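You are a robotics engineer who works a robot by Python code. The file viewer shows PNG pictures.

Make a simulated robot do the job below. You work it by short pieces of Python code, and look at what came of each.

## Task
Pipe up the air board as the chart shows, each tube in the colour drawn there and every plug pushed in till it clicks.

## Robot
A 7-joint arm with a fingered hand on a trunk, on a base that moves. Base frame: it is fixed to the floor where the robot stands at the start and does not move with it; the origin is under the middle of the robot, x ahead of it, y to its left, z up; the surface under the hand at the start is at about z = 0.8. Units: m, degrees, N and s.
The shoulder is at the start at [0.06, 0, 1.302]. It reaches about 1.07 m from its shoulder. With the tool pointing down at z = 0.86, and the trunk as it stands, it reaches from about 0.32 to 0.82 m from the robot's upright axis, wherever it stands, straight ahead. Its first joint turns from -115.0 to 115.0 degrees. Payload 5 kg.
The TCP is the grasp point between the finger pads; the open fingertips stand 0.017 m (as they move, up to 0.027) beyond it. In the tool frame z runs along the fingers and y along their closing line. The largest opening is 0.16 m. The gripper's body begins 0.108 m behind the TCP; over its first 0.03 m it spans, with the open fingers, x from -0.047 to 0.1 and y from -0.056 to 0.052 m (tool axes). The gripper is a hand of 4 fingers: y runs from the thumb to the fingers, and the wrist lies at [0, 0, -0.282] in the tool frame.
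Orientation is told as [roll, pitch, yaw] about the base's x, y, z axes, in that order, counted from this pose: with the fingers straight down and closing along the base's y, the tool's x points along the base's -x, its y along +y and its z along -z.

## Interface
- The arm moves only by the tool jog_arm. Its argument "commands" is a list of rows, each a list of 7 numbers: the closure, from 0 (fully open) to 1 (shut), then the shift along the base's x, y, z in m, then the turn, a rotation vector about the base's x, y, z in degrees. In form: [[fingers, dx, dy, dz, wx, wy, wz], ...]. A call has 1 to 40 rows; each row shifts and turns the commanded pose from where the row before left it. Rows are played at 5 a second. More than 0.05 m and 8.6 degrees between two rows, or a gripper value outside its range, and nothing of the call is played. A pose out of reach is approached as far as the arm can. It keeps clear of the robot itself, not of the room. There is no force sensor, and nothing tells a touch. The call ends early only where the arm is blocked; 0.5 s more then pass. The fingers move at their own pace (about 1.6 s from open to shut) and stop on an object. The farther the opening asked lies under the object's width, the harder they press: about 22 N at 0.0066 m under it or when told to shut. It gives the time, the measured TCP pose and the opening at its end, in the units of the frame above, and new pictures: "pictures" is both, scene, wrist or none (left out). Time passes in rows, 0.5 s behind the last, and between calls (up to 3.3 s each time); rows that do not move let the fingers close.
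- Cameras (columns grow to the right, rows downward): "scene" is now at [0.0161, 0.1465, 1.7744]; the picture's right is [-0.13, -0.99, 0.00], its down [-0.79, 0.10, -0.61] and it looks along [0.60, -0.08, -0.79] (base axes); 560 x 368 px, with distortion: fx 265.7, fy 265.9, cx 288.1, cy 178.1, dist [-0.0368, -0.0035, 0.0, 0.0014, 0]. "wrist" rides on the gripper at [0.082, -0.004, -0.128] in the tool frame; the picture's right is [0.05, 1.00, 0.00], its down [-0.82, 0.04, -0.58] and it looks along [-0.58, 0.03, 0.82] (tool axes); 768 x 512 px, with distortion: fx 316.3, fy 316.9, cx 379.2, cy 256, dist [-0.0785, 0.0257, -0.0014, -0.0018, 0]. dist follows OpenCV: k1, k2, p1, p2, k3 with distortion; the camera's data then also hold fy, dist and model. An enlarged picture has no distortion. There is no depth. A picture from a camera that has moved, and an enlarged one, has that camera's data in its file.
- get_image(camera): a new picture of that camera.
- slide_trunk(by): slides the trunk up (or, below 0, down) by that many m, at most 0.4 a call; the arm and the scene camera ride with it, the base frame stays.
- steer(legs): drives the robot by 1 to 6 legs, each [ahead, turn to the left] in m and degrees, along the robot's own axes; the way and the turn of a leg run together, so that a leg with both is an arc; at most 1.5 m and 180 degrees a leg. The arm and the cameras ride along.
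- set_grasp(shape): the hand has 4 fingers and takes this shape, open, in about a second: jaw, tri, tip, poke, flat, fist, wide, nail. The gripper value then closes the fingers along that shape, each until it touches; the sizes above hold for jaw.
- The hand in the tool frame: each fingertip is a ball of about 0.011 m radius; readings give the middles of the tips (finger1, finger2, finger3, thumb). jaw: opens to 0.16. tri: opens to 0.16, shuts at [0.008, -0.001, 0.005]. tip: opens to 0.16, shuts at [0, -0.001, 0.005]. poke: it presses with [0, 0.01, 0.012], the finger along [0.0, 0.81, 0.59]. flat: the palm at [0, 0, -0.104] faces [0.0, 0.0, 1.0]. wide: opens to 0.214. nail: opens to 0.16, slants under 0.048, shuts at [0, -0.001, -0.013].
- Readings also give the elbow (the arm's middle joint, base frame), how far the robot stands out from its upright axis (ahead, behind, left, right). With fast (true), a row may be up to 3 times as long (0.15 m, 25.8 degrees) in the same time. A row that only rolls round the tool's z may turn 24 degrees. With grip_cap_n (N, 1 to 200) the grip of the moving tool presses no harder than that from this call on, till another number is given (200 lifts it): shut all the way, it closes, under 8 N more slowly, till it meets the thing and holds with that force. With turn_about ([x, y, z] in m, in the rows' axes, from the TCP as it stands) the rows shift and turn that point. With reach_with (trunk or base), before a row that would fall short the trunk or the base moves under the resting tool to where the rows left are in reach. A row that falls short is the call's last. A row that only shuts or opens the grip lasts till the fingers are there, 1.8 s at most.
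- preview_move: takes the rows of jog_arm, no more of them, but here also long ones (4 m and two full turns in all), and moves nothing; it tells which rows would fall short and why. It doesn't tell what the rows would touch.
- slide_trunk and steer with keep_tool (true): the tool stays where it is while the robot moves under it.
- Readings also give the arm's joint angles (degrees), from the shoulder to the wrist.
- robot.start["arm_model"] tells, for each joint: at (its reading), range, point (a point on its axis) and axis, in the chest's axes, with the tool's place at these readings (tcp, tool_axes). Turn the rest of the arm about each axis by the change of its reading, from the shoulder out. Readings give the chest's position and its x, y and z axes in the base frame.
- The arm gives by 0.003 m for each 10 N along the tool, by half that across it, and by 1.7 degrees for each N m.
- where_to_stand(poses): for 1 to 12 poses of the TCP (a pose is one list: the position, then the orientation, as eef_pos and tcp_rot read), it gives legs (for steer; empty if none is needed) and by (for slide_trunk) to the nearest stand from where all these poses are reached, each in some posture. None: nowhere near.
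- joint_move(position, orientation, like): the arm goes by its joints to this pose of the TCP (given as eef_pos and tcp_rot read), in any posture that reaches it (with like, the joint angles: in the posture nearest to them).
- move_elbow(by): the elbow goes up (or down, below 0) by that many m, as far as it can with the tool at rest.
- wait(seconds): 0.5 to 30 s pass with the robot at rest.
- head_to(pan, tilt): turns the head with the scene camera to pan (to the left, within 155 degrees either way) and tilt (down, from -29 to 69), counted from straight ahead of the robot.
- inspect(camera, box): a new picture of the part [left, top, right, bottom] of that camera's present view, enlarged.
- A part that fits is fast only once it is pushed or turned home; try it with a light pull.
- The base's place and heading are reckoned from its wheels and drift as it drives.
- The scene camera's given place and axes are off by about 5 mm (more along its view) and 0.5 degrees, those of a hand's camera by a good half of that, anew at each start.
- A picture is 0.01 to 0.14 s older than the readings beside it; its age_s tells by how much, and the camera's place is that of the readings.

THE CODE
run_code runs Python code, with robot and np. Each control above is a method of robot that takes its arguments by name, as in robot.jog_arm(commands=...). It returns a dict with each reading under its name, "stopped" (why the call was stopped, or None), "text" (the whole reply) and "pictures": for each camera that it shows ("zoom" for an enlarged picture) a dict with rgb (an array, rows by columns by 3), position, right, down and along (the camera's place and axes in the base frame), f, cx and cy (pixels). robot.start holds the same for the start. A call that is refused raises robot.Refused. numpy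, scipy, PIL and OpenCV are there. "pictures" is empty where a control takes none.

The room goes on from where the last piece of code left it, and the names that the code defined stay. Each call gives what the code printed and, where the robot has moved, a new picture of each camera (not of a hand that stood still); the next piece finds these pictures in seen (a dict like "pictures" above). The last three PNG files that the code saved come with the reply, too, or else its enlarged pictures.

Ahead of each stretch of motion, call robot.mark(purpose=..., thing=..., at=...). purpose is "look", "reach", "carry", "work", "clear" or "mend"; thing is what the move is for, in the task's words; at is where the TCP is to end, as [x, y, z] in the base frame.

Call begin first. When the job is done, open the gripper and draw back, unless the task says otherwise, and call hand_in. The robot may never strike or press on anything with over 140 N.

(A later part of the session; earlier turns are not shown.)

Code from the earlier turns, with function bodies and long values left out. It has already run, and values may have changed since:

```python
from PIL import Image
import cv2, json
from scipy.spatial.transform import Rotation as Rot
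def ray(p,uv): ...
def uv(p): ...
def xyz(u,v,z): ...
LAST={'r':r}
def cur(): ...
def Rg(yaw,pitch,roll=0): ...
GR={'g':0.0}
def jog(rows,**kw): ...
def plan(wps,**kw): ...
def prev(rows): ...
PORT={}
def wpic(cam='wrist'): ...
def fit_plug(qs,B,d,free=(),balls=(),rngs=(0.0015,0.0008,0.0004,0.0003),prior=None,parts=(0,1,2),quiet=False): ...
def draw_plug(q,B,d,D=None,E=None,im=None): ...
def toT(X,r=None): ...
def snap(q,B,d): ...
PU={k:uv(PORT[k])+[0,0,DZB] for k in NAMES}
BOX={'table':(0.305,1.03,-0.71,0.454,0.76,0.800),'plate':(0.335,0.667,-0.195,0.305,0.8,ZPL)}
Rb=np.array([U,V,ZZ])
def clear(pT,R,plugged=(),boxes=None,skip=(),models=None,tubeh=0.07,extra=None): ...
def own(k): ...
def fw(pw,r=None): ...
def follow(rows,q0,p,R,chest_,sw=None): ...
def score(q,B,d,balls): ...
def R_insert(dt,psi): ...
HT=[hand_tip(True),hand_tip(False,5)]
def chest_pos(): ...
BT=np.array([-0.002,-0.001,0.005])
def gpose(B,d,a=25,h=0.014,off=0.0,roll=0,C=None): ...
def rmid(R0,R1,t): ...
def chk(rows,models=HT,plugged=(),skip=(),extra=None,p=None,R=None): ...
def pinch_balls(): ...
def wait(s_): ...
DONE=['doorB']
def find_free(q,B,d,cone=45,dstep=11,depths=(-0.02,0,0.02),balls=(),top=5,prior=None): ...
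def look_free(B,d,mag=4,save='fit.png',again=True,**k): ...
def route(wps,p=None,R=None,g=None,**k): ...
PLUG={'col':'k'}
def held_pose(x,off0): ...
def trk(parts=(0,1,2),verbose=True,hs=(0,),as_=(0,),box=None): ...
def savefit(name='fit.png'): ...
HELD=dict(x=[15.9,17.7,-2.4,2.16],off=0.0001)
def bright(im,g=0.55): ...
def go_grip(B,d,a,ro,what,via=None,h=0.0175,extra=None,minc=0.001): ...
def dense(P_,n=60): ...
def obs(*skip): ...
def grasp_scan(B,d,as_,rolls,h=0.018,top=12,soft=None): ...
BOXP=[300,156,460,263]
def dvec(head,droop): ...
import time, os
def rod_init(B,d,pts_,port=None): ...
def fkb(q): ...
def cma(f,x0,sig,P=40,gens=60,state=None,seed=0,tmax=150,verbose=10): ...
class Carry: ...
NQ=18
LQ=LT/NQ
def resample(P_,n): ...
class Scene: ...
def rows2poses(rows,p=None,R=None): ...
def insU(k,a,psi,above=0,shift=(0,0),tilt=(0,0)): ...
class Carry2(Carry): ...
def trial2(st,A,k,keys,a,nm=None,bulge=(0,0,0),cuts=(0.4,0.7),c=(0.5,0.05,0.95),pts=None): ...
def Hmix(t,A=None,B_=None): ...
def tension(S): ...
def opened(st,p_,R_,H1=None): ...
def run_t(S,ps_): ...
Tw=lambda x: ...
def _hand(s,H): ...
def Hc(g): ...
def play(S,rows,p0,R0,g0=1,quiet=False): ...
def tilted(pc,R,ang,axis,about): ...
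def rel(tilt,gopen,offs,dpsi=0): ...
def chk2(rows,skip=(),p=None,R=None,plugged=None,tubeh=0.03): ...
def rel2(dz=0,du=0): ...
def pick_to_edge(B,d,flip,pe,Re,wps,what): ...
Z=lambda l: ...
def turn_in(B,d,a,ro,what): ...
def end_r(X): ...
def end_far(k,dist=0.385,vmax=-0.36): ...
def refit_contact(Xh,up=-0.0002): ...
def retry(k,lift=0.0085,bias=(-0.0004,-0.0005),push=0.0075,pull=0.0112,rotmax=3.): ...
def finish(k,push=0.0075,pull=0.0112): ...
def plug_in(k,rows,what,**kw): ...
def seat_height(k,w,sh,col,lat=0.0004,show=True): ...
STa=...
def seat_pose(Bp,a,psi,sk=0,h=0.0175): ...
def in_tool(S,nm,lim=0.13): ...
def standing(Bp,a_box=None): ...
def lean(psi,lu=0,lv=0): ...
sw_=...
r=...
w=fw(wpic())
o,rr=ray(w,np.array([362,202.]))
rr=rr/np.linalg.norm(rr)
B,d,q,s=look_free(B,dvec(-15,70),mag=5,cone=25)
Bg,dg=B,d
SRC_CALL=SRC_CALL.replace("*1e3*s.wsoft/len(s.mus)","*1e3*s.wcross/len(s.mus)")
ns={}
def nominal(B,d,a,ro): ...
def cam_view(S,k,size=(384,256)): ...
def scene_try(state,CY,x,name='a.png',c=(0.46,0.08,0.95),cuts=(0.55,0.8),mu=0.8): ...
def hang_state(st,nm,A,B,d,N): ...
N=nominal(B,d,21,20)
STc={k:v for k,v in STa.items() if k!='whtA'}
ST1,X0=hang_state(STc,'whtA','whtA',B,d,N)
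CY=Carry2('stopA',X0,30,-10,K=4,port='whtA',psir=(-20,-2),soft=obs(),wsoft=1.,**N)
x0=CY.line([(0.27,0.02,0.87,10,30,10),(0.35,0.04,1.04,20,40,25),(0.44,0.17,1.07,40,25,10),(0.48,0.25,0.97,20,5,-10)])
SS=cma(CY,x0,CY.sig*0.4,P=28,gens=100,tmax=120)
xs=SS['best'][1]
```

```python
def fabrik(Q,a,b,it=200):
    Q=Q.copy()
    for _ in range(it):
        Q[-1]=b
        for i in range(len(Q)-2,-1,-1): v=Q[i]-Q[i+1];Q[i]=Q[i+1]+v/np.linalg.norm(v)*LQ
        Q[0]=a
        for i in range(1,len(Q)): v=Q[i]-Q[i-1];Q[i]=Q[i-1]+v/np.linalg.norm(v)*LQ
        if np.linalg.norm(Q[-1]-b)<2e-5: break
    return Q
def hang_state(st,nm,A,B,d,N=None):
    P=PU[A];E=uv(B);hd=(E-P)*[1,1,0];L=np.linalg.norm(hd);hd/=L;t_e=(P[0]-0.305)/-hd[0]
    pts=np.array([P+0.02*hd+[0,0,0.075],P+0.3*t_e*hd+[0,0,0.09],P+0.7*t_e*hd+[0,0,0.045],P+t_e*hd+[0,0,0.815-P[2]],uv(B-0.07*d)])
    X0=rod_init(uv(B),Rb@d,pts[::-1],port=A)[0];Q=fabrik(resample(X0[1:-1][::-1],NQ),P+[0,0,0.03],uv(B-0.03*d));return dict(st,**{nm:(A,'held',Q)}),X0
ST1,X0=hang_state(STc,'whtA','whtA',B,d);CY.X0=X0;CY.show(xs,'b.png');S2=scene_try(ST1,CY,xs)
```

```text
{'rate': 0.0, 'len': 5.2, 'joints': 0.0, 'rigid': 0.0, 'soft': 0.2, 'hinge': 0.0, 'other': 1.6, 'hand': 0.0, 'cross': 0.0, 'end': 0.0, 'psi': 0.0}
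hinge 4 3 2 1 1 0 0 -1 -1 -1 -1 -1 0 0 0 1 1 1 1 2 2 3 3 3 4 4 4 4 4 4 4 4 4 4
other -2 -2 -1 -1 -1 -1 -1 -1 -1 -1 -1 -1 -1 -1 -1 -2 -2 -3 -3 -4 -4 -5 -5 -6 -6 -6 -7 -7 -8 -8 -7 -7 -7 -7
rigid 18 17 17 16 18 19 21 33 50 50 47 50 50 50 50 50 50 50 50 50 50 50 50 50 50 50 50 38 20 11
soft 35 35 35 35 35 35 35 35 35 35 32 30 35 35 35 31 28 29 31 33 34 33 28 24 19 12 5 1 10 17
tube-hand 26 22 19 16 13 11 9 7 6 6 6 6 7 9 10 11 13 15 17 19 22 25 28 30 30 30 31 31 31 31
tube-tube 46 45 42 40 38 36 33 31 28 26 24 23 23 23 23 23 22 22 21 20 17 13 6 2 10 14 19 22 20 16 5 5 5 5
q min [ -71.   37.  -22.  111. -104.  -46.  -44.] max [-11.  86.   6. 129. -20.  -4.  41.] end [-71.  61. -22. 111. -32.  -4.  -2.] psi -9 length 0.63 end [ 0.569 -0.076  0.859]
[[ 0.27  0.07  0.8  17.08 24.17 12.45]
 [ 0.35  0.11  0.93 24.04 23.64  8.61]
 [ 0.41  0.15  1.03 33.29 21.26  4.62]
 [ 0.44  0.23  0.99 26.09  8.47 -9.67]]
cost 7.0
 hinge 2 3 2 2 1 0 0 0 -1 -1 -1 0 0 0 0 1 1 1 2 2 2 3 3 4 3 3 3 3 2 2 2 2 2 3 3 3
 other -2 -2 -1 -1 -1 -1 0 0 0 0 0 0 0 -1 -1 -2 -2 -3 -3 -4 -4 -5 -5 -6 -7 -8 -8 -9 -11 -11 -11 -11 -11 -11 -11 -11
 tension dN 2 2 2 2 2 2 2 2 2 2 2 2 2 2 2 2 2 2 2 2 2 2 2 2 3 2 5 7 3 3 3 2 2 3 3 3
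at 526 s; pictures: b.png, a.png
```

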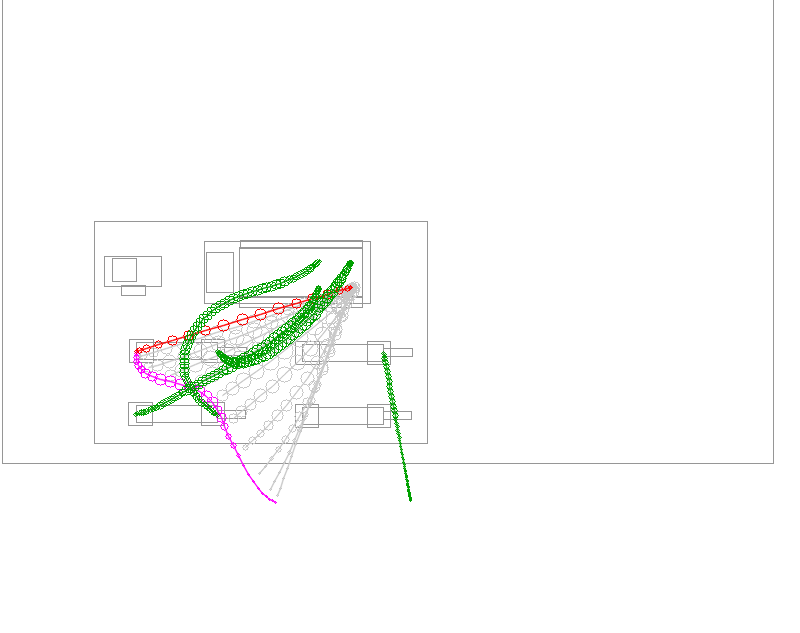

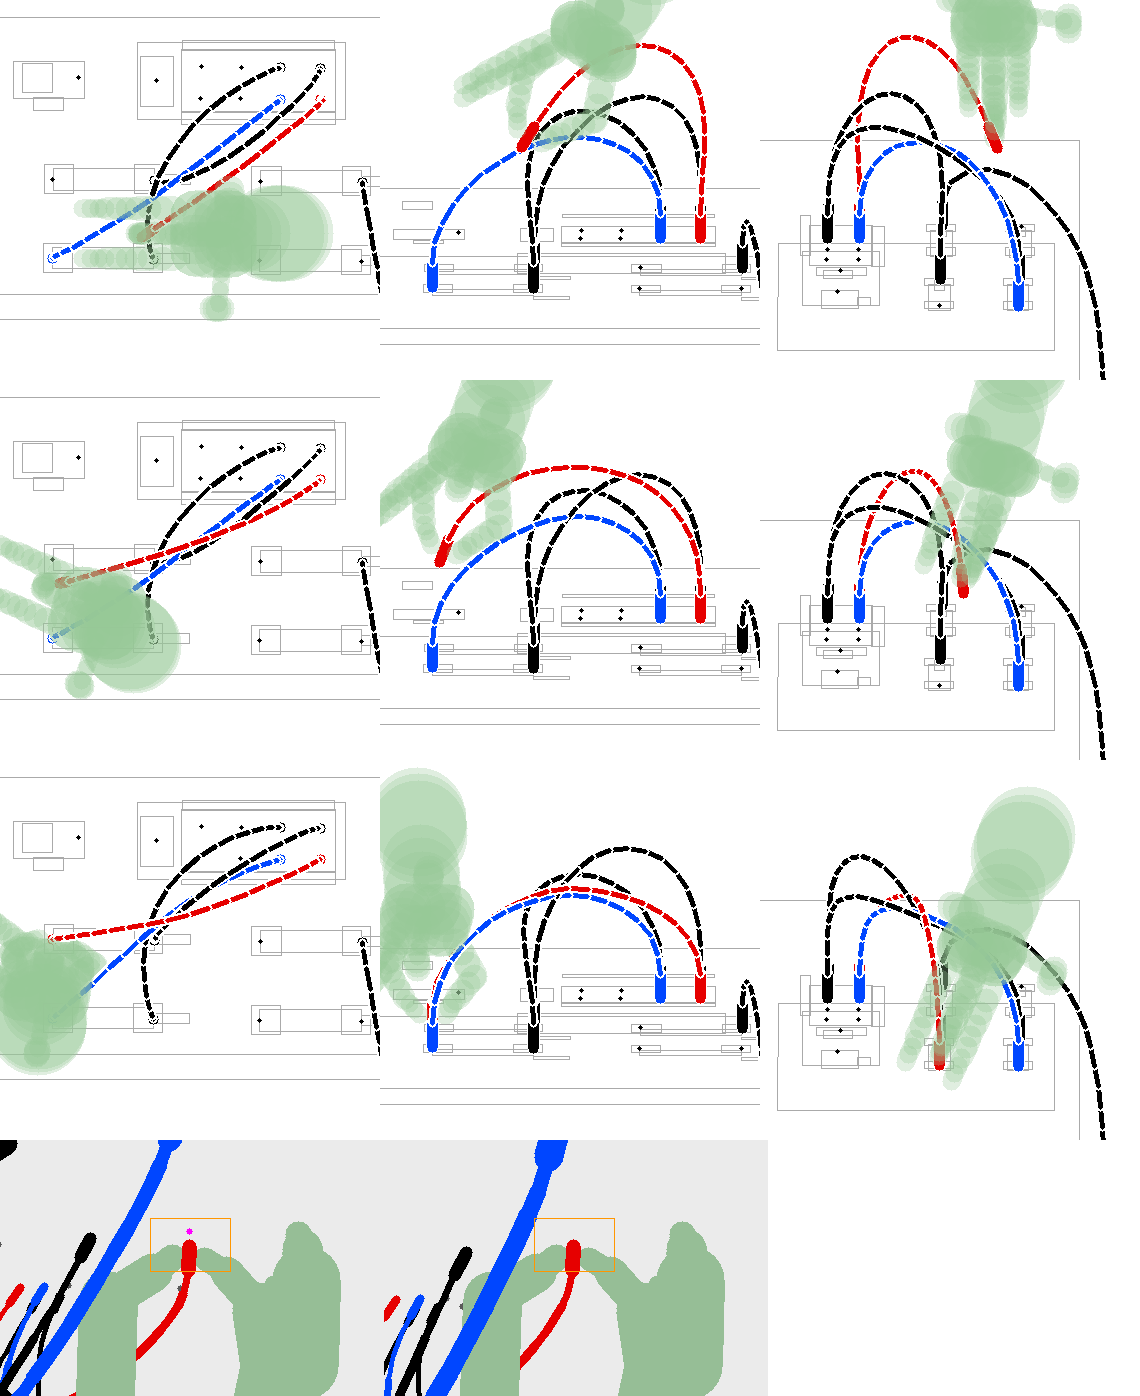

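```python
xLow=xs.copy();CLow=CY;stLow=S2.state()
CY=Carry2('stopA',X0,32,-12,K=4,port='whtA',psir=(-20,-10),soft=obs(),wsoft=1.,**N);CY.wcross=0;CY.gates=((19,np.array([0.49,0.15,1.10]),0.015),(24,np.array([0.51,0.235,1.02]),0.015))
x0=CY.line([(0.27,0.03,0.87,10,30,10),(0.38,0.07,1.06,25,35,15),(0.50,0.16,1.09,45,15,0),(0.50,0.25,0.97,25,0,-10)])
SS=cma(CY,x0,CY.sig*0.4,P=28,gens=80,tmax=120,verbose=0);xs=SS['best'][1];CY.show(xs,'b.png');S2=scene_try(ST1,CY,xs,cuts=(0.6,0.8))
```

```text
{'rate': 0.0, 'len': 6.6, 'joints': 0.0, 'rigid': 0.0, 'soft': 0.1, 'hinge': 0.1, 'other': 1.6, 'hand': 0.0, 'cross': 0.0, 'end': 0.0, 'psi': 0.0}
hinge 4 3 2 2 1 0 0 0 -1 -1 -1 0 0 0 1 1 1 1 1 1 2 2 2 2 3 3 3 3 4 4 4 4 4 4 4 4
other -2 -2 -2 -1 -1 0 0 0 1 1 0 0 0 -1 -1 -2 -2 -3 -3 -3 -4 -4 -4 -4 -5 -5 -6 -6 -7 -7 -8 -8 -7 -7 -7 -7
rigid 18 17 16 17 17 18 21 34 44 50 50 50 50 50 50 50 50 50 50 50 50 50 50 50 50 50 50 50 50 41 21 11
soft 35 35 35 35 35 35 35 35 35 31 24 20 35 32 22 24 34 35 35 35 35 35 35 35 35 29 18 10 3 4 11 17
tube-hand 25 21 17 14 12 10 10 9 9 9 10 11 12 13 14 15 15 15 15 15 16 17 19 21 24 27 29 30 30 31 31 31
tube-tube 45 45 42 40 38 34 30 25 19 17 18 19 20 22 23 24 25 25 25 24 23 21 18 14 8 2 5 11 17 20 21 16 5 5 5 5
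q min [-70.  46. -20. 111. -75. -39. -79.] max [ 42.  86.  68. 128. -15.  46. -20.] end [-70.  60. -20. 111. -15.  -3. -20.] psi -10 length 0.77 end [ 0.569 -0.076  0.859]
[[  0.27   0.05   0.81   5.78  27.55  12.61]
 [  0.38   0.09   0.98  21.71  26.38   4.2 ]
 [  0.48   0.14   1.09  42.82  20.19  -1.66]
 [  0.5    0.24   1.01  33.42   6.91 -15.13]]
cost 8.3
 hinge 2 3 2 2 1 0 0 0 0 -1 0 0 0 0 1 1 1 1 1 1 2 2 2 2 3 4 4 5 6 6 8 9 9 9 9 9 9 9
 other -2 -2 -2 -1 -1 0 0 0 1 1 1 0 0 -1 -1 -2 -2 -3 -3 -3 -3 -4 -4 -4 -5 -7 -8 -9 -10 -11 -13 -13 -13 -13 -13 -13 -12 -12
 tension dN 2 2 2 2 2 2 2 2 2 2 2 2 2 2 2 2 2 2 2 2 2 2 2 2 2 2 2 2 2 3 3 3 3 3 3 3 4 3
at 526 s; pictures: b.png, a.png
```

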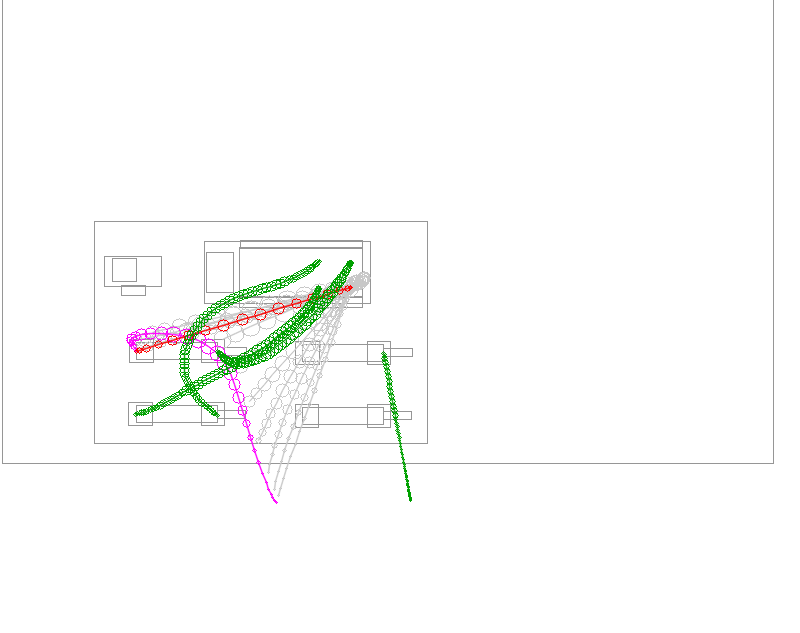

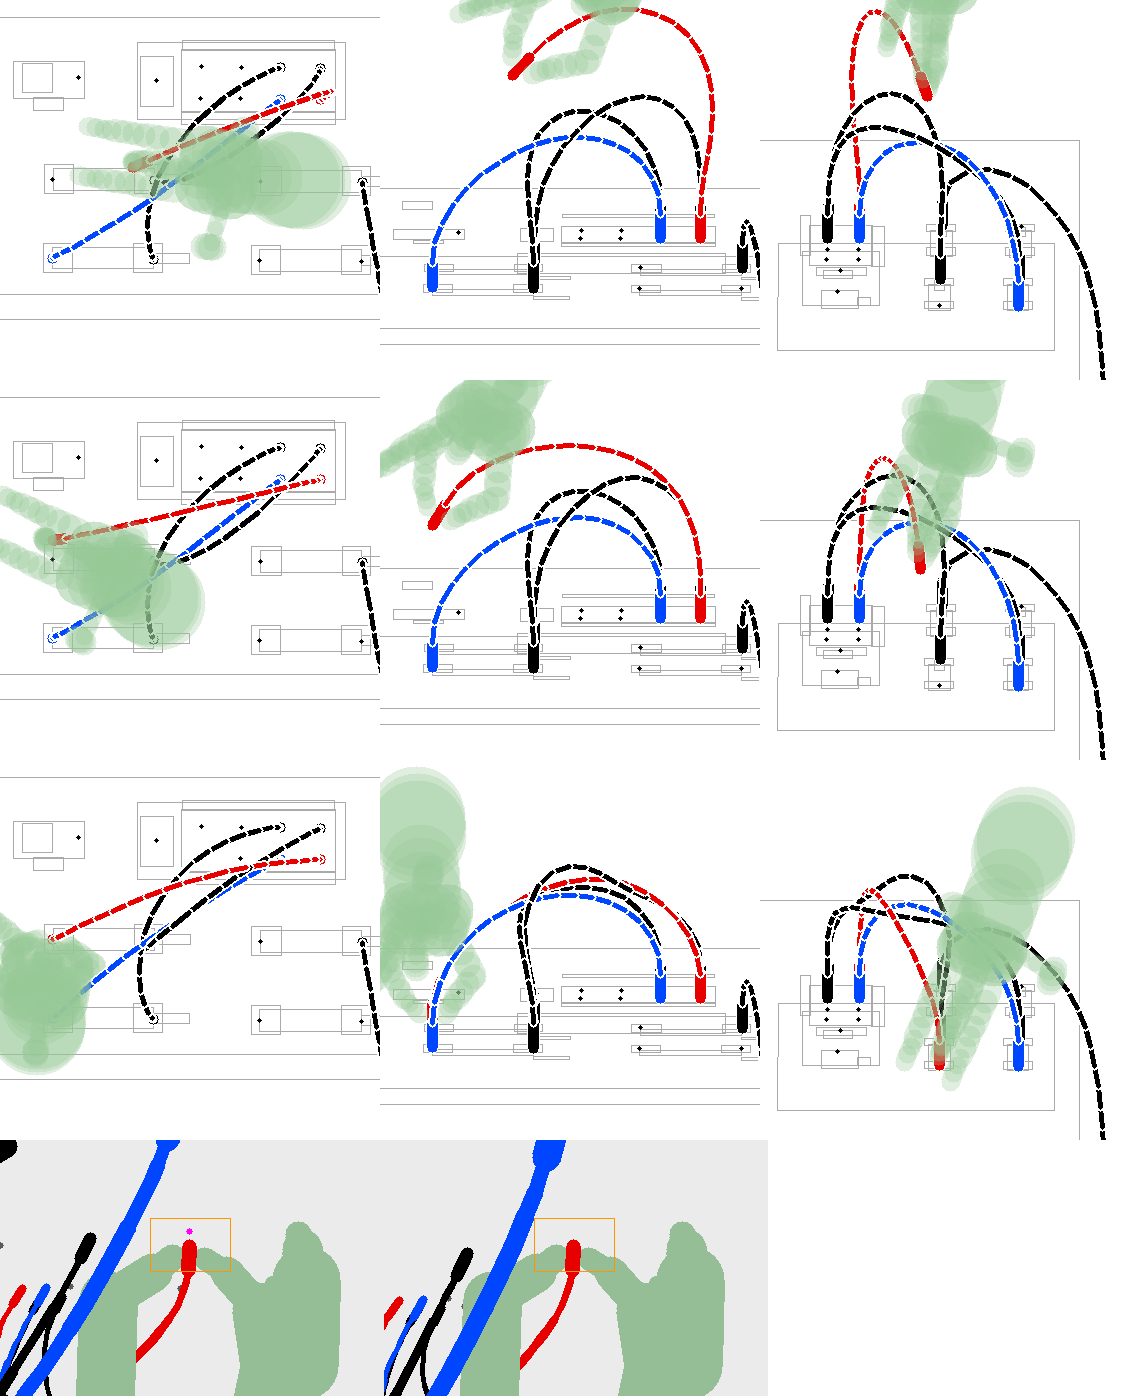

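```python
def fixed(st):
    return {k:(A,Bn,fabrik(P_,PU[A]+[0,0,0.03],PU[Bn]+[0,0,0.03]) if Bn and Bn!='held' else P_) for k,(A,Bn,P_) in st.items()}
FAR=(np.array([0.3,-0.4,1.3]),Rb@Rg(18,0))
for mu,imp in((1.0,1),(1.0,30),(2.0,30)):
    S=Scene(fixed(STc),*FAR,settle=0.002,mu=mu)
    if imp>1: S.m.opt.cone=1;S.m.opt.impratio=imp
    t0=time.time();S.rest(2);print(mu,imp,time.time()-t0,[S.pts(k)[9].round(3) for k in('grnB','grnA','whtB')])
print([STc[k][2][9].round(3) for k in('grnB','grnA','whtB')])
def scan2(k,psis,plugged,as_=(14,20,26),sks=(-8,-4,0,4)):
    print(k)
    for psi in psis:
        o=[]
        for a in as_:
            for sk in sks:
                Bt_,dt_=held_pose([16.8,a,-2,2],0.0003);R_=R_insert(held_pose([16.8,a,-2+sk,2],0)[1],psi);c=clear(uv(PORT[k]-[0,0,0.002]-R_@Bt_),R_,plugged,skip=own(k),models=HT[:1],tubeh=0.03);o.append((round(c[0]*1e3,1),a,sk,c[1],c[2]))
        print('  %4d'%psi,max(x for x in o if x[2]==0),max(o))
base=DONE+['stopA']
BOXK=dict(BOX)
scan2('yelA',range(-110,61,10),base);scan2('yelB',range(-110,61,10),base+['yelA']);
```

```text
1.0 1 3.298466205596924 [array([0.52 , 0.093, 1.027]), array([0.466, 0.106, 1.011]), array([0.516, 0.013, 1.049])]
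1.0 30 3.1999378204345703 [array([0.519, 0.094, 1.026]), array([0.466, 0.106, 1.01 ]), array([0.516, 0.013, 1.049])]
2.0 30 2.7464139461517334 [array([0.52 , 0.095, 1.026]), array([0.467, 0.106, 1.01 ]), array([0.517, 0.014, 1.049])]
[array([0.53 , 0.136, 0.997]), array([0.46 , 0.086, 1.011]), array([0.496, 0.014, 1.049])]
yelA
  -110 (np.float64(12.1), 26, 0, 'f3', 'bcap') (np.float64(18.8), 20, -8, 'f1', 'bcap')
  -100 (np.float64(14.7), 20, 0, 'f1', 'bcap') (np.float64(19.0), 14, -8, 'f1', 'bcap')
   -90 (np.float64(11.7), 14, 0, 'f1', 'bcap') (np.float64(15.5), 14, -8, 'f1', 'bcap')
   -80 (np.float64(5.5), 14, 0, 'f1', 'bcap') (np.float64(10.0), 14, -8, 'f1', 'bcap')
   -70 (np.float64(-1.8), 14, 0, 'f1', 'bcap') (np.float64(4.2), 14, -8, 'f1', 'bcap')
   -60 (np.float64(-6.4), 14, 0, 'f1', 'bcap') (np.float64(3.2), 14, -8, 'f1', 'bcap')
   -50 (np.float64(1.9), 14, 0, 'f1', 'Pblk') (np.float64(9.4), 14, -8, 'f1', 'bcap')
   -40 (np.float64(1.8), 14, 0, 'f1', 'Pblk') (np.float64(14.9), 14, -8, 'f1', 'Pblk')
   -30 (np.float64(1.8), 14, 0, 'f1', 'Pblk') (np.float64(11.7), 20, -8, 'f1', 'Pblk')
   -20 (np.float64(1.8), 14, 0, 'f1', 'Pblk') (np.float64(7.3), 26, -8, 'thumb', 'plug grnA')
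   -10 (np.float64(2.8), 14, 0, 'f1', 'Pblk') (np.float64(2.8), 14, 0, 'f1', 'Pblk')
     0 (np.float64(2.9), 26, 0, 'thumb', 'plug grnA') (np.float64(6.3), 26, 4, 'thumb', 'plug grnA')
    10 (np.float64(0.1), 14, 0, 'thumb', 'plug grnA') (np.float64(3.7), 14, 4, 'thumb', 'plug grnA')
    20 (np.float64(-0.4), 14, 0, 'thumb', 'plug grnA') (np.float64(1.7), 14, 4, 'thumb', 'plug grnA')
    30 (np.float64(1.3), 14, 0, 'thumb', 'plug grnA') (np.float64(2.5), 14, 4, 'thumb', 'plug grnA')
    40 (np.float64(6.7), 14, 0, 'thumb', 'plug grnA') (np.float64(7.2), 14, 4, 'thumb', 'plug grnA')
    50 (np.float64(10.4), 14, 0, 'thumb', 'plug grnB') (np.float64(13.3), 14, 4, 'thumb', 'plug grnA')
    60 (np.float64(8.5), 14, 0, 'thumb', 'plug grnB') (np.float64(12.1), 14, 4, 'thumb', 'plug grnB')
yelB
  -110 (np.float64(-3.1), 26, 0, 'f2', 'bcap') (np.float64(-0.3), 14, -8, 'f2', 'bcap')
  -100 (np.float64(-3.4), 14, 0, 'f2', 'bcap') (np.float64(-2.1), 26, -4, 'f2', 'bcap')
   -90 (np.float64(-3.6), 26, 0, 'thumb', 'plug yelA') (np.float64(-3.6), 26, 0, 'thumb', 'plug yelA')
   -80 (np.float64(-7.2), 26, 0, 'thumb', 'plug yelA') (np.float64(-4.9), 14, 4, 'thumb', 'plug yelA')
   -70 (np.float64(-6.0), 14, 0, 'thumb', 'plug yelA') (np.float64(-4.1), 14, 4, 'thumb', 'plug yelA')
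   -60 (np.float64(-2.8), 14, 0, 'thumb', 'plug yelA') (np.float64(-2.8), 14, 0, 'thumb', 'plug yelA')
   -50 (np.float64(0.5), 14, 0, 'f2', 'bcap') (np.float64(0.8), 14, -4, 'thumb', 'plug yelA')
   -40 (np.float64(2.4), 14, 0, 'f2', 'bcap') (np.float64(4.3), 14, -8, 'f2', 'bcap')
   -30 (np.float64(3.9), 14, 0, 'f1', 'Pblk') (np.float64(5.2), 14, -4, 'f2', 'bcap')
   -20 (np.float64(1.8), 14, 0, 'f1', 'Pblk') (np.float64(4.8), 14, -4, 'thumb', 'plug grnB')
   -10 (np.float64(1.8), 14, 0, 'f1', 'Pblk') (np.float64(2.1), 26, -4, 'f1', 'Pblk')
     0 (np.float64(1.8), 14, 0, 'f1', 'Pblk') (np.float64(1.8), 14, 0, 'f1', 'Pblk')
    10 (np.float64(0.1), 14, 0, 'thumb', 'plug grnB') (np.float64(0.1), 14, 0, 'thumb', 'plug grnB')
    20 (np.float64(-0.5), 14, 0, 'thumb', 'plug grnB') (np.float64(-0.3), 14, 4, 'f1', 'fcap')
    30 (np.float64(1.3), 14, 0, 'thumb', 'plug grnB') (np.float64(1.3), 14, 0, 'thumb', 'plug grnB')
    40 (np.float64(-1.1), 20, 0, 'thumb', 'bcap') (np.float64(0.1), 14, 4, 'thumb', 'bcap')
    50 (np.float64(-3.3), 14, 0, 'thumb', 'bcap') (np.float64(-2.0), 14, 4, 'thumb', 'bcap')
    60 (np.float64(-5.2), 14, 0, 'thumb', 'bcap') (np.float64(-3.6), 14, 4, 'thumb', 'bcap')
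at 526 s; pictures: none, as the robot has not moved
```

```python
ps=range(-170,-99,10)
scan2('yelB',ps,base);scan2('yelA',ps,base+['yelB']);scan2('yelA',ps,base);scan2('redB',ps,base+['yelB','yelA']);scan2('redA',ps,base+['yelB','yelA','redB']);scan2('P',range(-170,-39,15),base+['yelB','yelA','redB','redA'])
```

```text
yelB
  -170 (np.float64(-5.9), 14, 0, 'f3', 'plug whtB') (np.float64(3.9), 26, -8, 'f1', 'bcap')
  -160 (np.float64(-5.4), 26, 0, 'f3', 'plug whtB') (np.float64(4.1), 26, -8, 'f3', 'plug whtB')
  -150 (np.float64(2.1), 20, 0, 'f2', 'bcap') (np.float64(3.9), 26, -8, 'f2', 'bcap')
  -140 (np.float64(0.4), 20, 0, 'f2', 'bcap') (np.float64(2.4), 26, -8, 'f2', 'bcap')
  -130 (np.float64(-1.1), 26, 0, 'f2', 'bcap') (np.float64(1.2), 26, -8, 'f2', 'bcap')
  -120 (np.float64(-2.3), 26, 0, 'f2', 'bcap') (np.float64(0.3), 14, -8, 'f2', 'bcap')
  -110 (np.float64(-3.1), 26, 0, 'f2', 'bcap') (np.float64(-0.3), 14, -8, 'f2', 'bcap')
  -100 (np.float64(-3.4), 14, 0, 'f2', 'bcap') (np.float64(-0.6), 14, -8, 'f2', 'bcap')
yelA
  -170 (np.float64(-5.9), 14, 0, 'f3', 'plug whtA') (np.float64(-2.8), 14, -8, 'f1', 'plug whtB')
  -160 (np.float64(-10.2), 14, 0, 'f1', 'bcap') (np.float64(-0.3), 20, -8, 'f1', 'bcap')
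  -150 (np.float64(-6.2), 14, 0, 'f1', 'bcap') (np.float64(3.2), 14, -8, 'f1', 'bcap')
  -140 (np.float64(-6.3), 26, 0, 'f3', 'plug whtB') (np.float64(2.9), 26, -8, 'f2', 'plug yelB')
  -130 (np.float64(0.7), 14, 0, 'f2', 'plug yelB') (np.float64(1.3), 14, -8, 'f2', 'plug yelB')
  -120 (np.float64(-3.5), 20, 0, 'f2', 'plug yelB') (np.float64(-0.7), 14, -8, 'f2', 'plug yelB')
  -110 (np.float64(-3.5), 14, 0, 'f2', 'plug yelB') (np.float64(-0.2), 14, -8, 'f2', 'plug yelB')
  -100 (np.float64(-3.1), 14, 0, 'f2', 'plug yelB') (np.float64(2.2), 14, -8, 'f2', 'plug yelB')
yelA
  -170 (np.float64(-5.9), 14, 0, 'f3', 'plug whtA') (np.float64(-2.8), 14, -8, 'f1', 'plug whtB')
  -160 (np.float64(-10.2), 14, 0, 'f1', 'bcap') (np.float64(-0.3), 20, -8, 'f1', 'bcap')
  -150 (np.float64(-6.2), 14, 0, 'f1', 'bcap') (np.float64(3.2), 14, -8, 'f1', 'bcap')
  -140 (np.float64(-6.3), 26, 0, 'f3', 'plug whtB') (np.float64(3.6), 26, -8, 'f1', 'bcap')
  -130 (np.float64(9.8), 26, 0, 'f3', 'bcap') (np.float64(11.5), 20, -8, 'f3', 'plug whtB')
  -120 (np.float64(9.7), 26, 0, 'f3', 'bcap') (np.float64(17.2), 14, -8, 'f3', 'bcap')
  -110 (np.float64(12.1), 26, 0, 'f3', 'bcap') (np.float64(18.8), 20, -8, 'f1', 'bcap')
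  -100 (np.float64(14.7), 20, 0, 'f1', 'bcap') (np.float64(19.0), 14, -8, 'f1', 'bcap')
redB
  -170 (np.float64(-5.8), 14, 0, 'f3', 'plug grnB') (np.float64(4.2), 26, -8, 'f3', 'plug grnB')
  -160 (np.float64(-5.4), 26, 0, 'f3', 'plug grnB') (np.float64(4.1), 26, -8, 'f3', 'plug grnB')
  -150 (np.float64(1.7), 20, 0, 'f2', 'bcap') (np.float64(3.4), 26, -8, 'f2', 'bcap')
  -140 (np.float64(0.0), 26, 0, 'f2', 'bcap') (np.float64(2.0), 26, -8, 'f2', 'bcap')
  -130 (np.float64(-1.5), 26, 0, 'f2', 'bcap') (np.float64(0.7), 26, -8, 'f2', 'bcap')
  -120 (np.float64(-2.7), 26, 0, 'f2', 'bcap') (np.float64(-0.2), 26, -8, 'f2', 'bcap')
  -110 (np.float64(-3.5), 26, 0, 'f2', 'bcap') (np.float64(-0.7), 14, -8, 'f2', 'bcap')
  -100 (np.float64(-3.9), 20, 0, 'f2', 'bcap') (np.float64(-1.0), 14, -8, 'f2', 'bcap')
redA
  -170 (np.float64(-5.9), 14, 0, 'f3', 'plug grnA') (np.float64(-2.8), 14, -8, 'f1', 'plug grnB')
  -160 (np.float64(-10.2), 14, 0, 'f1', 'bcap') (np.float64(-0.3), 20, -8, 'f1', 'bcap')
  -150 (np.float64(-5.7), 14, 0, 'f1', 'bcap') (np.float64(3.3), 14, -8, 'f1', 'bcap')
  -140 (np.float64(-6.3), 26, 0, 'f3', 'plug grnB') (np.float64(2.9), 26, -8, 'f2', 'plug redB')
  -130 (np.float64(0.7), 14, 0, 'f2', 'plug redB') (np.float64(1.3), 14, -8, 'f2', 'plug redB')
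  -120 (np.float64(-3.5), 20, 0, 'f2', 'plug redB') (np.float64(-0.7), 14, -8, 'f2', 'plug redB')
  -110 (np.float64(-3.5), 14, 0, 'f2', 'plug redB') (np.float64(-0.2), 14, -8, 'f2', 'plug redB')
  -100 (np.float64(-3.1), 14, 0, 'f2', 'plug redB') (np.float64(2.1), 14, -8, 'f2', 'plug redB')
P
  -170 (np.float64(-10.2), 14, 0, 'f1', 'bcap') (np.float64(1.4), 14, -8, 'f3', 'plug yelA')
  -155 (np.float64(-9.2), 26, 0, 'f3', 'plug yelB') (np.float64(4.4), 26, -8, 'f3', 'plug yelB')
  -140 (np.float64(9.7), 26, 0, 'f3', 'bcap') (np.float64(16.3), 26, -8, 'f3', 'plug yelB')
  -125 (np.float64(14.6), 26, 0, 'f3', 'bcap') (np.float64(18.7), 14, -8, 'f2', 'valves')
  -110 (np.float64(19.5), 14, 0, 'f2', 'valves') (np.float64(21.1), 14, -8, 'f2', 'valves')
   -95 (np.float64(22.7), 14, 0, 'f2', 'valves') (np.float64(23.6), 14, -8, 'thumb', 'valves')
   -80 (np.float64(20.3), 14, 0, 'thumb', 'valves') (np.float64(21.0), 20, 4, 'thumb', 'valves')
   -65 (np.float64(16.3), 14, 0, 'thumb', 'valves') (np.float64(17.4), 14, 4, 'thumb', 'valves')
   -50 (np.float64(12.9), 14, 0, 'thumb', 'valves') (np.float64(14.3), 14, 4, 'thumb', 'valves')
at 526 s; pictures: none, as the robot has not moved
```

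```python
B,d=Bg,dg;A_,RO_=21,20;p,R=cur();PLUG['col']='b'
via=lambda pg,Rgp:[(pg+0.016*Rgp[:,0]-0.022*Rgp[:,2],rmid(R,Rgp,0.75),0.78)]
res=go_grip(B,d,A_,RO_,'second plug of the blue tube, end-on grip',via=via,h=0.0175)
```

```text
4 rows: every row is in reach
fingertips at the last pose, as now bent (base frame): [[0.154, 0.211, 0.723], [0.213, 0.143, 0.694], [0.21, 0.232, 0.726], [0.241, 0.071, 0.687]]
36 33 24 16 ('f3', 'table')
[-32.  88. -10. 120. -16. -41. -44.   1.]
t 527.6 stop None uvz [0.2486 0.0317 0.6945] rot [6.7, -3.0, 20.8] open 0.0291 q [-32.1, 88.3, -9.9, 119.3, -17.7, -40.9, -43.6] chest [-0.0766, 0.0009, 1.3623]
t 527.6 sc 128 a 20.7 skew -0.3 h 16.03 off 1.78 y 1.47 open 0.0291
t 528.4 stop None uvz [0.246  0.0318 0.6963] rot [6.7, -3.0, 20.8] open 0.0195 q [-32.4, 88.1, -9.9, 119.8, -17.1, -41.4, -43.7] chest [-0.0764, 0.0007, 1.3622]
t 528.4 sc 21 a 17.2 skew -3.6 h 14.39 off 3.59 y 1.62 open 0.0195
t 529.3 stop None uvz [0.2441 0.0338 0.7008] rot [3.2, -3.0, 21.5] open 0.0206 q [-37.1, 87.5, -10.2, 120.9, -12.5, -39.9, -44.8] chest [-0.0764, 0.0006, 1.3622]
t 529.3 sc 18 a 12.7 skew -1.4 h 21.69 off 1.13 y 2.40 open 0.0206
t 530.0 stop None uvz [0.2434 0.0346 0.6965] rot [3.2, -3.0, 21.5] open 0.0206 q [-37.4, 88.1, -10.0, 120.7, -11.8, -40.2, -44.8] chest [-0.0763, 0.0006, 1.3622]
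t 530.0 sc 12 a 6.7 skew -0.8 h 17.98 off 0.66 y -0.44 open 0.0206
t 531.5 stop None uvz [0.2433 0.0348 0.6963] rot [3.2, -3.0, 21.5] open 0.007 q [-37.4, 88.1, -10.0, 120.7, -11.8, -40.2, -44.8] chest [-0.0764, 0.0007, 1.3622]
t 531.5 sc 18 n [28, 3, 0] h 10.51 a 14.8 skew -2.8 y 2.87
at 531 s; pictures: scene, wrist, fit.png
```

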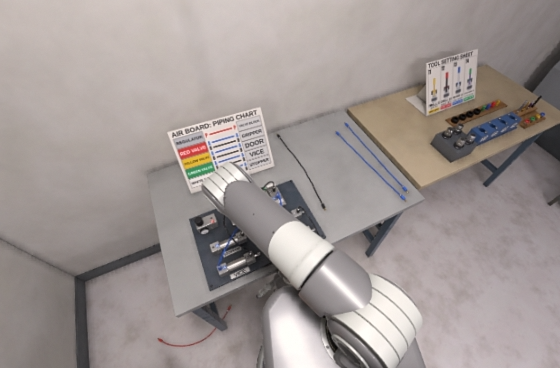

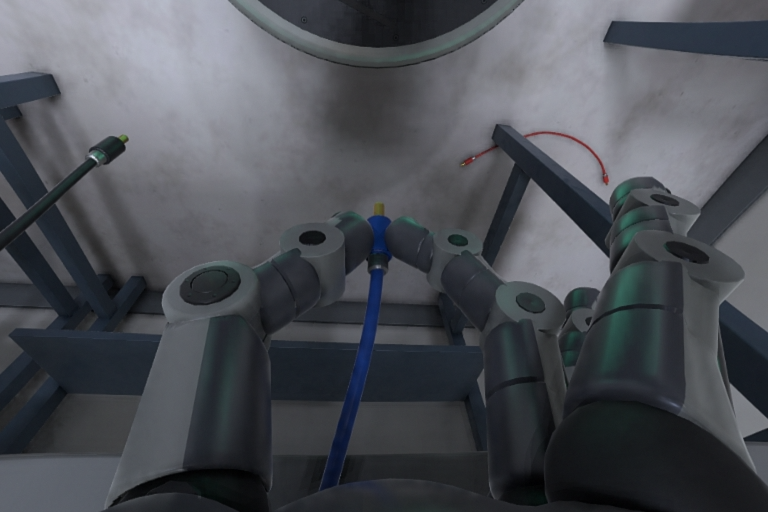

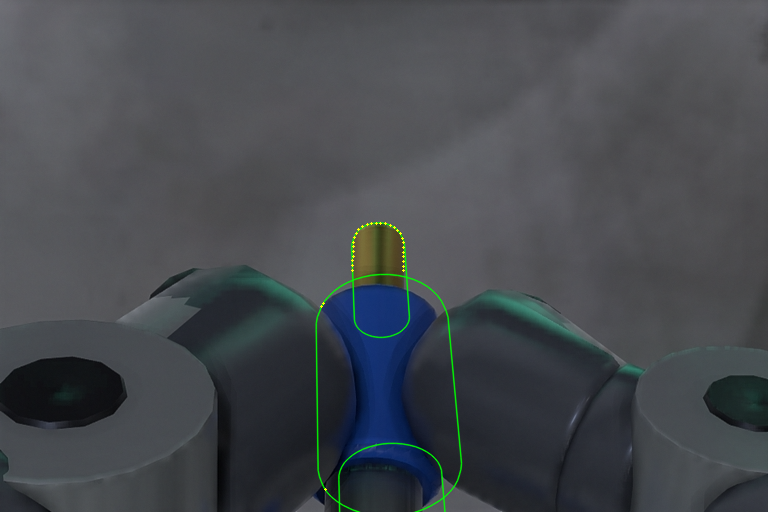

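```python
def track2(Bt,dt,box=None,verbose=True):
    q=fw(robot.inspect(camera='wrist',box=box or BOXP)['pictures']['zoom']);p,R=cur();balls=pinch_balls();B0=p+R@Bt;d0=R@dt;best=None
    for mode in(0,1,2):
        try:
            if mode==2: s,B,d,E_=find_free(q,B0,d0,cone=22,depths=(0,),balls=balls)
            else:
                B,d,D_,E_=fit_plug([q],snap(q,B0,d0) if mode else B0,d0,balls=balls,rngs=(0.0016,0.0008,0.0004,0.0003),quiet=True);s=score(q,B,d,balls)
        except Exception: continue
        if best is None or s>best[0]: best=(s,B,d,E_)
        if best[0]>92: break
    s,B,d,E_=best;Bt=R.T@(B-p);dt=R.T@d;h=(Bt-BT)@dt;off=Bt-h*dt-BT;n=np.cross([0,1,0],dt)
    if verbose: print('t %.1f sc %.0f a %.1f skew %.1f h %.2f off %.2f y %.2f open %.4f'%(LAST['r']['clock'],s,np.degrees(np.arctan2(dt[0],dt[2])),np.degrees(np.arcsin(dt[1])),h*1e3,off@n*1e3,off[1]*1e3,LAST['r']['opening']))
    q['E']=E_[0];Image.fromarray(draw_plug(q,B,d,None,E_[0])).save('fit.png');return Bt,dt,B,d,q,s,off@n
def centre_grip(Bt,dt,h=0.0175,tol=0.0006,cap=22,g=0.87,o0=0.0001):
    for i in range(4):
        hh=(Bt-BT)@dt;off=Bt-hh*dt-BT;n=np.cross([0,1,0],dt);sk=np.degrees(np.arcsin(dt[1]))
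        if abs(off@n-o0)<tol and abs(hh-h)<0.001 and abs(off[1]-0.0005)<0.002 and abs(sk)<3: break
        if i==3: print('not centred');return None
        p,R=cur();B_=p+R@Bt;d_=R@dt
        d0=dt*[1,0,1];d0/=np.linalg.norm(d0);ax=np.cross(d0,dt);Rn=R@Rot.from_rotvec(ax).as_matrix() if abs(sk)>1.5 else R
        pn=B_-h*d_-Rn@(BT+[0,0.0005,0]+o0*n)
        jog(plan([(pn,Rn,g)],step=0.01,rstep=5)+[[g,0,0,0,0,0,0]],grip_cap_n=12)
        Bt,dt,B_,d_,q,s,o_=track2(toT(B_),cur()[1].T@d_)
        if s<75: print('poor fit');return None
    hh=(Bt-BT)@dt;off=(Bt-hh*dt-BT)@np.cross([0,1,0],dt)
    jog(([[g,0,0,0,0,0,0]] if GR['g']<0.84 else [])+[[1,0,0,0,0,0,0]],grip_cap_n=cap)
    HELD.clear();HELD.update(x=[hh*1e3-1.2,np.degrees(np.arctan2(dt[0],dt[2])),np.degrees(np.arcsin(dt[1]))-1.5,2.0],off=off+0.0003)
    B_,d_=trk(hs=(0,0.8));savefit();return B_,d_
def go_grip(B,d,a,ro,what,via=None,h=0.0175,extra=None,minc=0.001,purpose='reach'):
    pg,Rgp=gpose(B,d,a,h=h,roll=ro);p,R=cur()
    wps=via(pg,Rgp) if via else [(0.45*p+0.55*pg+0.006*Rgp[:,0],rmid(R,Rgp,0.4),0.7)]
    rows=route(wps+[(pg,Rgp,0.86)],step=0.022,rstep=6.5)+[[0.86,0,0,0,0,0,0]];t=prev(rows);c=chk(rows,extra=extra)
    if 'every row' not in t or c<minc: return None
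    robot.mark(purpose=purpose,thing=what,at=list(map(float,pg)));r=jog(rows,grip_cap_n=12)
    if r['opening']>0.03: wait(0.5)
    Bt,dt,B,d,q,s,off=track2(toT(B),cur()[1].T@d)
    if s<80: print('poor fit');return None
    return centre_grip(Bt,dt,h=h)
robot.mark(purpose='mend',thing='grip the blue plug again, centred',at=list(map(float,cur()[0])))
pg,Rgp=gpose(Bg,dg,A_,h=0.0175,roll=RO_)
jog([[0.85,0,0,0,0,0,0]]+route([(xyz(0.2465,0.032,0.696),Rgp,0.86)],g=0.85,step=0.01)+[[0.86,0,0,0,0,0,0]]*2,grip_cap_n=12)
Bt,dt,B,d,q,s,off=track2(toT(Bg),cur()[1].T@dg)
if s>85: res=centre_grip(Bt,dt,h=0.0175)
```

```text
t 533.6 stop None uvz [0.2455 0.0327 0.6968] rot [6.2, -3.1, 20.7] open 0.023 q [-33.0, 88.1, -9.9, 120.2, -16.2, -41.5, -44.0] chest [-0.0766, 0.0009, 1.3622]
t 533.6 sc 122 a 21.7 skew 1.2 h 17.11 off -2.13 y 0.98 open 0.0230
t 534.5 stop None uvz [0.2476 0.0346 0.6969] rot [6.1, -3.1, 20.7] open 0.0214 q [-33.0, 88.0, -9.8, 119.9, -16.4, -41.1, -43.9] chest [-0.0764, 0.0008, 1.3622]
t 534.5 sc 125 a 21.7 skew 1.3 h 17.44 off -0.07 y 0.09 open 0.0214
t 535.8 stop None uvz [0.2476 0.0345 0.6969] rot [6.1, -3.1, 20.7] open 0.0112 q [-33.0, 88.0, -9.8, 119.9, -16.4, -41.1, -43.9] chest [-0.0764, 0.0007, 1.3622]
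t 535.8 sc 77 n [34, 39, 16] h 16.56 a 21.4 skew -1.8 y 0.84
at 536 s; pictures: scene, wrist, fit.png
```

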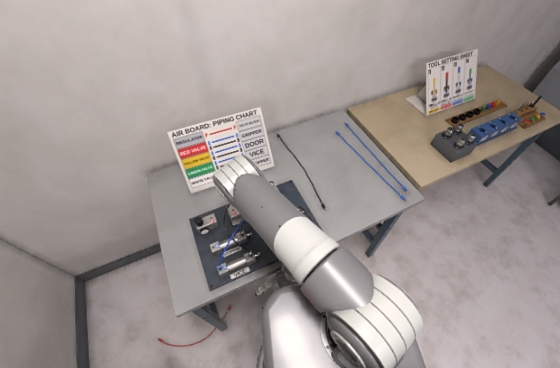

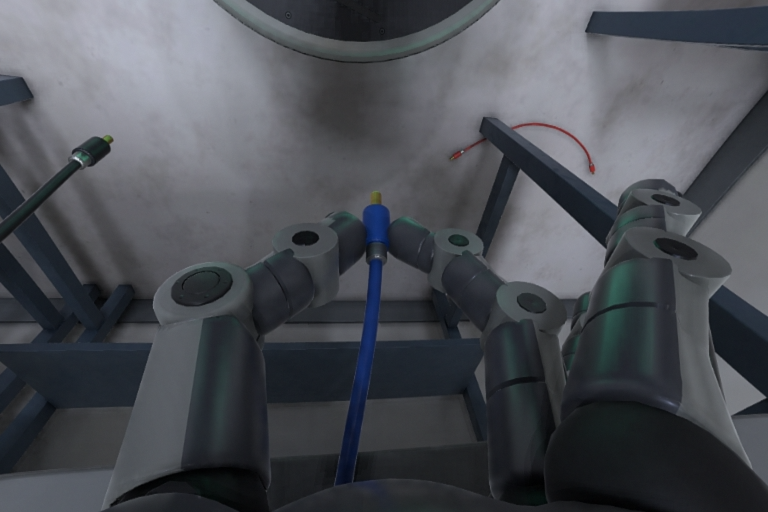

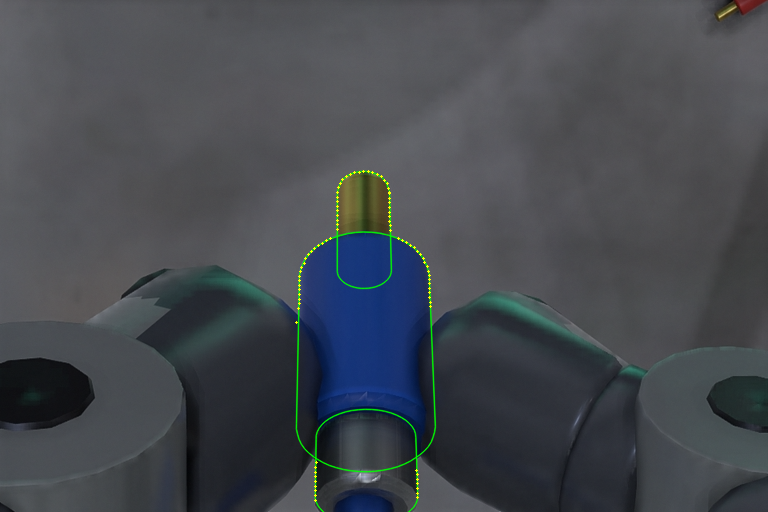

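```python
B,d=HELD['B'],HELD['d'];ST1,X0=hang_state(fixed(STc),'whtA','whtA',B,d)
CY=Carry2('stopA',X0,28,-12,K=4,port='whtA',psir=(-18,-11),soft=obs(),wsoft=4.);CY.wcross=0;CY.gates=((18,np.array([0.425,0.175,1.055]),0.02),)
SS=cma(CY,xLow,CY.sig*0.2,P=28,gens=60,tmax=120,verbose=0);xs=SS['best'][1];CY.show(xs,'b.png');S2=scene_try(ST1,CY,xs,cuts=(0.6,0.8));rowsC=CY.rows(xs);t=prev(rowsC);chk2(rowsC,skip=own('stopA'))
```

```text
{'rate': 0.0, 'len': 5.9, 'joints': 0.0, 'rigid': 0.0, 'soft': 0.1, 'hinge': 0.2, 'other': 1.5, 'hand': 0.0, 'cross': 0.0, 'end': 0.0, 'psi': 0.0}
hinge 4 3 2 2 1 1 0 0 -1 -1 -1 0 0 0 1 1 2 2 2 3 3 3 4 4 4 4 4 4 4 4 4 4
other -2 -2 -1 -1 -1 -1 -1 -1 -1 -1 -1 -1 -1 -2 -2 -3 -3 -4 -4 -4 -5 -5 -6 -6 -7 -7 -8 -8 -7 -7 -7 -7
rigid 20 18 18 16 18 18 24 38 50 50 50 50 50 50 50 50 50 50 50 50 50 50 50 50 50 41 21 11
soft 35 35 35 35 35 35 35 35 35 35 35 35 35 35 35 35 35 35 35 35 35 33 26 17 7 5 11 17
tube-hand 27 24 21 19 17 15 13 12 11 10 10 11 12 14 16 18 19 20 22 23 25 28 29 29 29 29 30 30
tube-tube 45 44 42 40 38 35 32 30 28 26 25 25 24 24 24 24 23 22 20 16 7 4 12 16 20 22 21 16 5 5 5 5
q min [ -72.   36.  -23.  112. -104.  -47.  -44.] max [ -9.  86.   8. 131. -19.  -7.  45.] end [-72.  61. -23. 112. -30.  -7.   0.] psi -11 length 0.67 end [ 0.569 -0.076  0.859]
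[[  0.27   0.06   0.8   14.    22.35  11.33]
 [  0.34   0.09   0.93  25.21  22.58   5.84]
 [  0.4    0.13   1.04  33.27  21.02   1.15]
 [  0.44   0.24   0.99  31.28  10.52 -12.86]]
cost 7.7
 hinge 3 3 2 2 1 1 0 0 -1 -1 -1 0 0 1 1 1 2 2 2 3 3 4 3 3 3 3 2 2 2 2 2 3 4 4
 other -3 -2 -1 -1 -1 -1 0 0 0 0 0 -1 -1 -1 -2 -3 -3 -3 -4 -4 -5 -6 -7 -8 -8 -9 -11 -11 -11 -11 -11 -11 -12 -11
 tension dN 2 2 2 2 2 2 2 2 2 2 2 2 2 2 2 2 2 2 2 2 2 2 2 4 5 7 3 3 3 2 3 3 4 3
28 rows: every row is in reach
fingertips at the last pose, as now bent (base frame): [[0.329, 0.485, 0.891], [0.372, 0.392, 0.889], [0.383, 0.494, 0.915], [0.375, 0.362, 0.891]]
 rigid 17 14 14 14 18 18 24 43 55 59 66 81 99 118 136 149 156 158 156 152 136 119 104 91 81 75 72 66 ('f3', 'table')
at 536 s; pictures: scene, wrist, b.png, a.png
```

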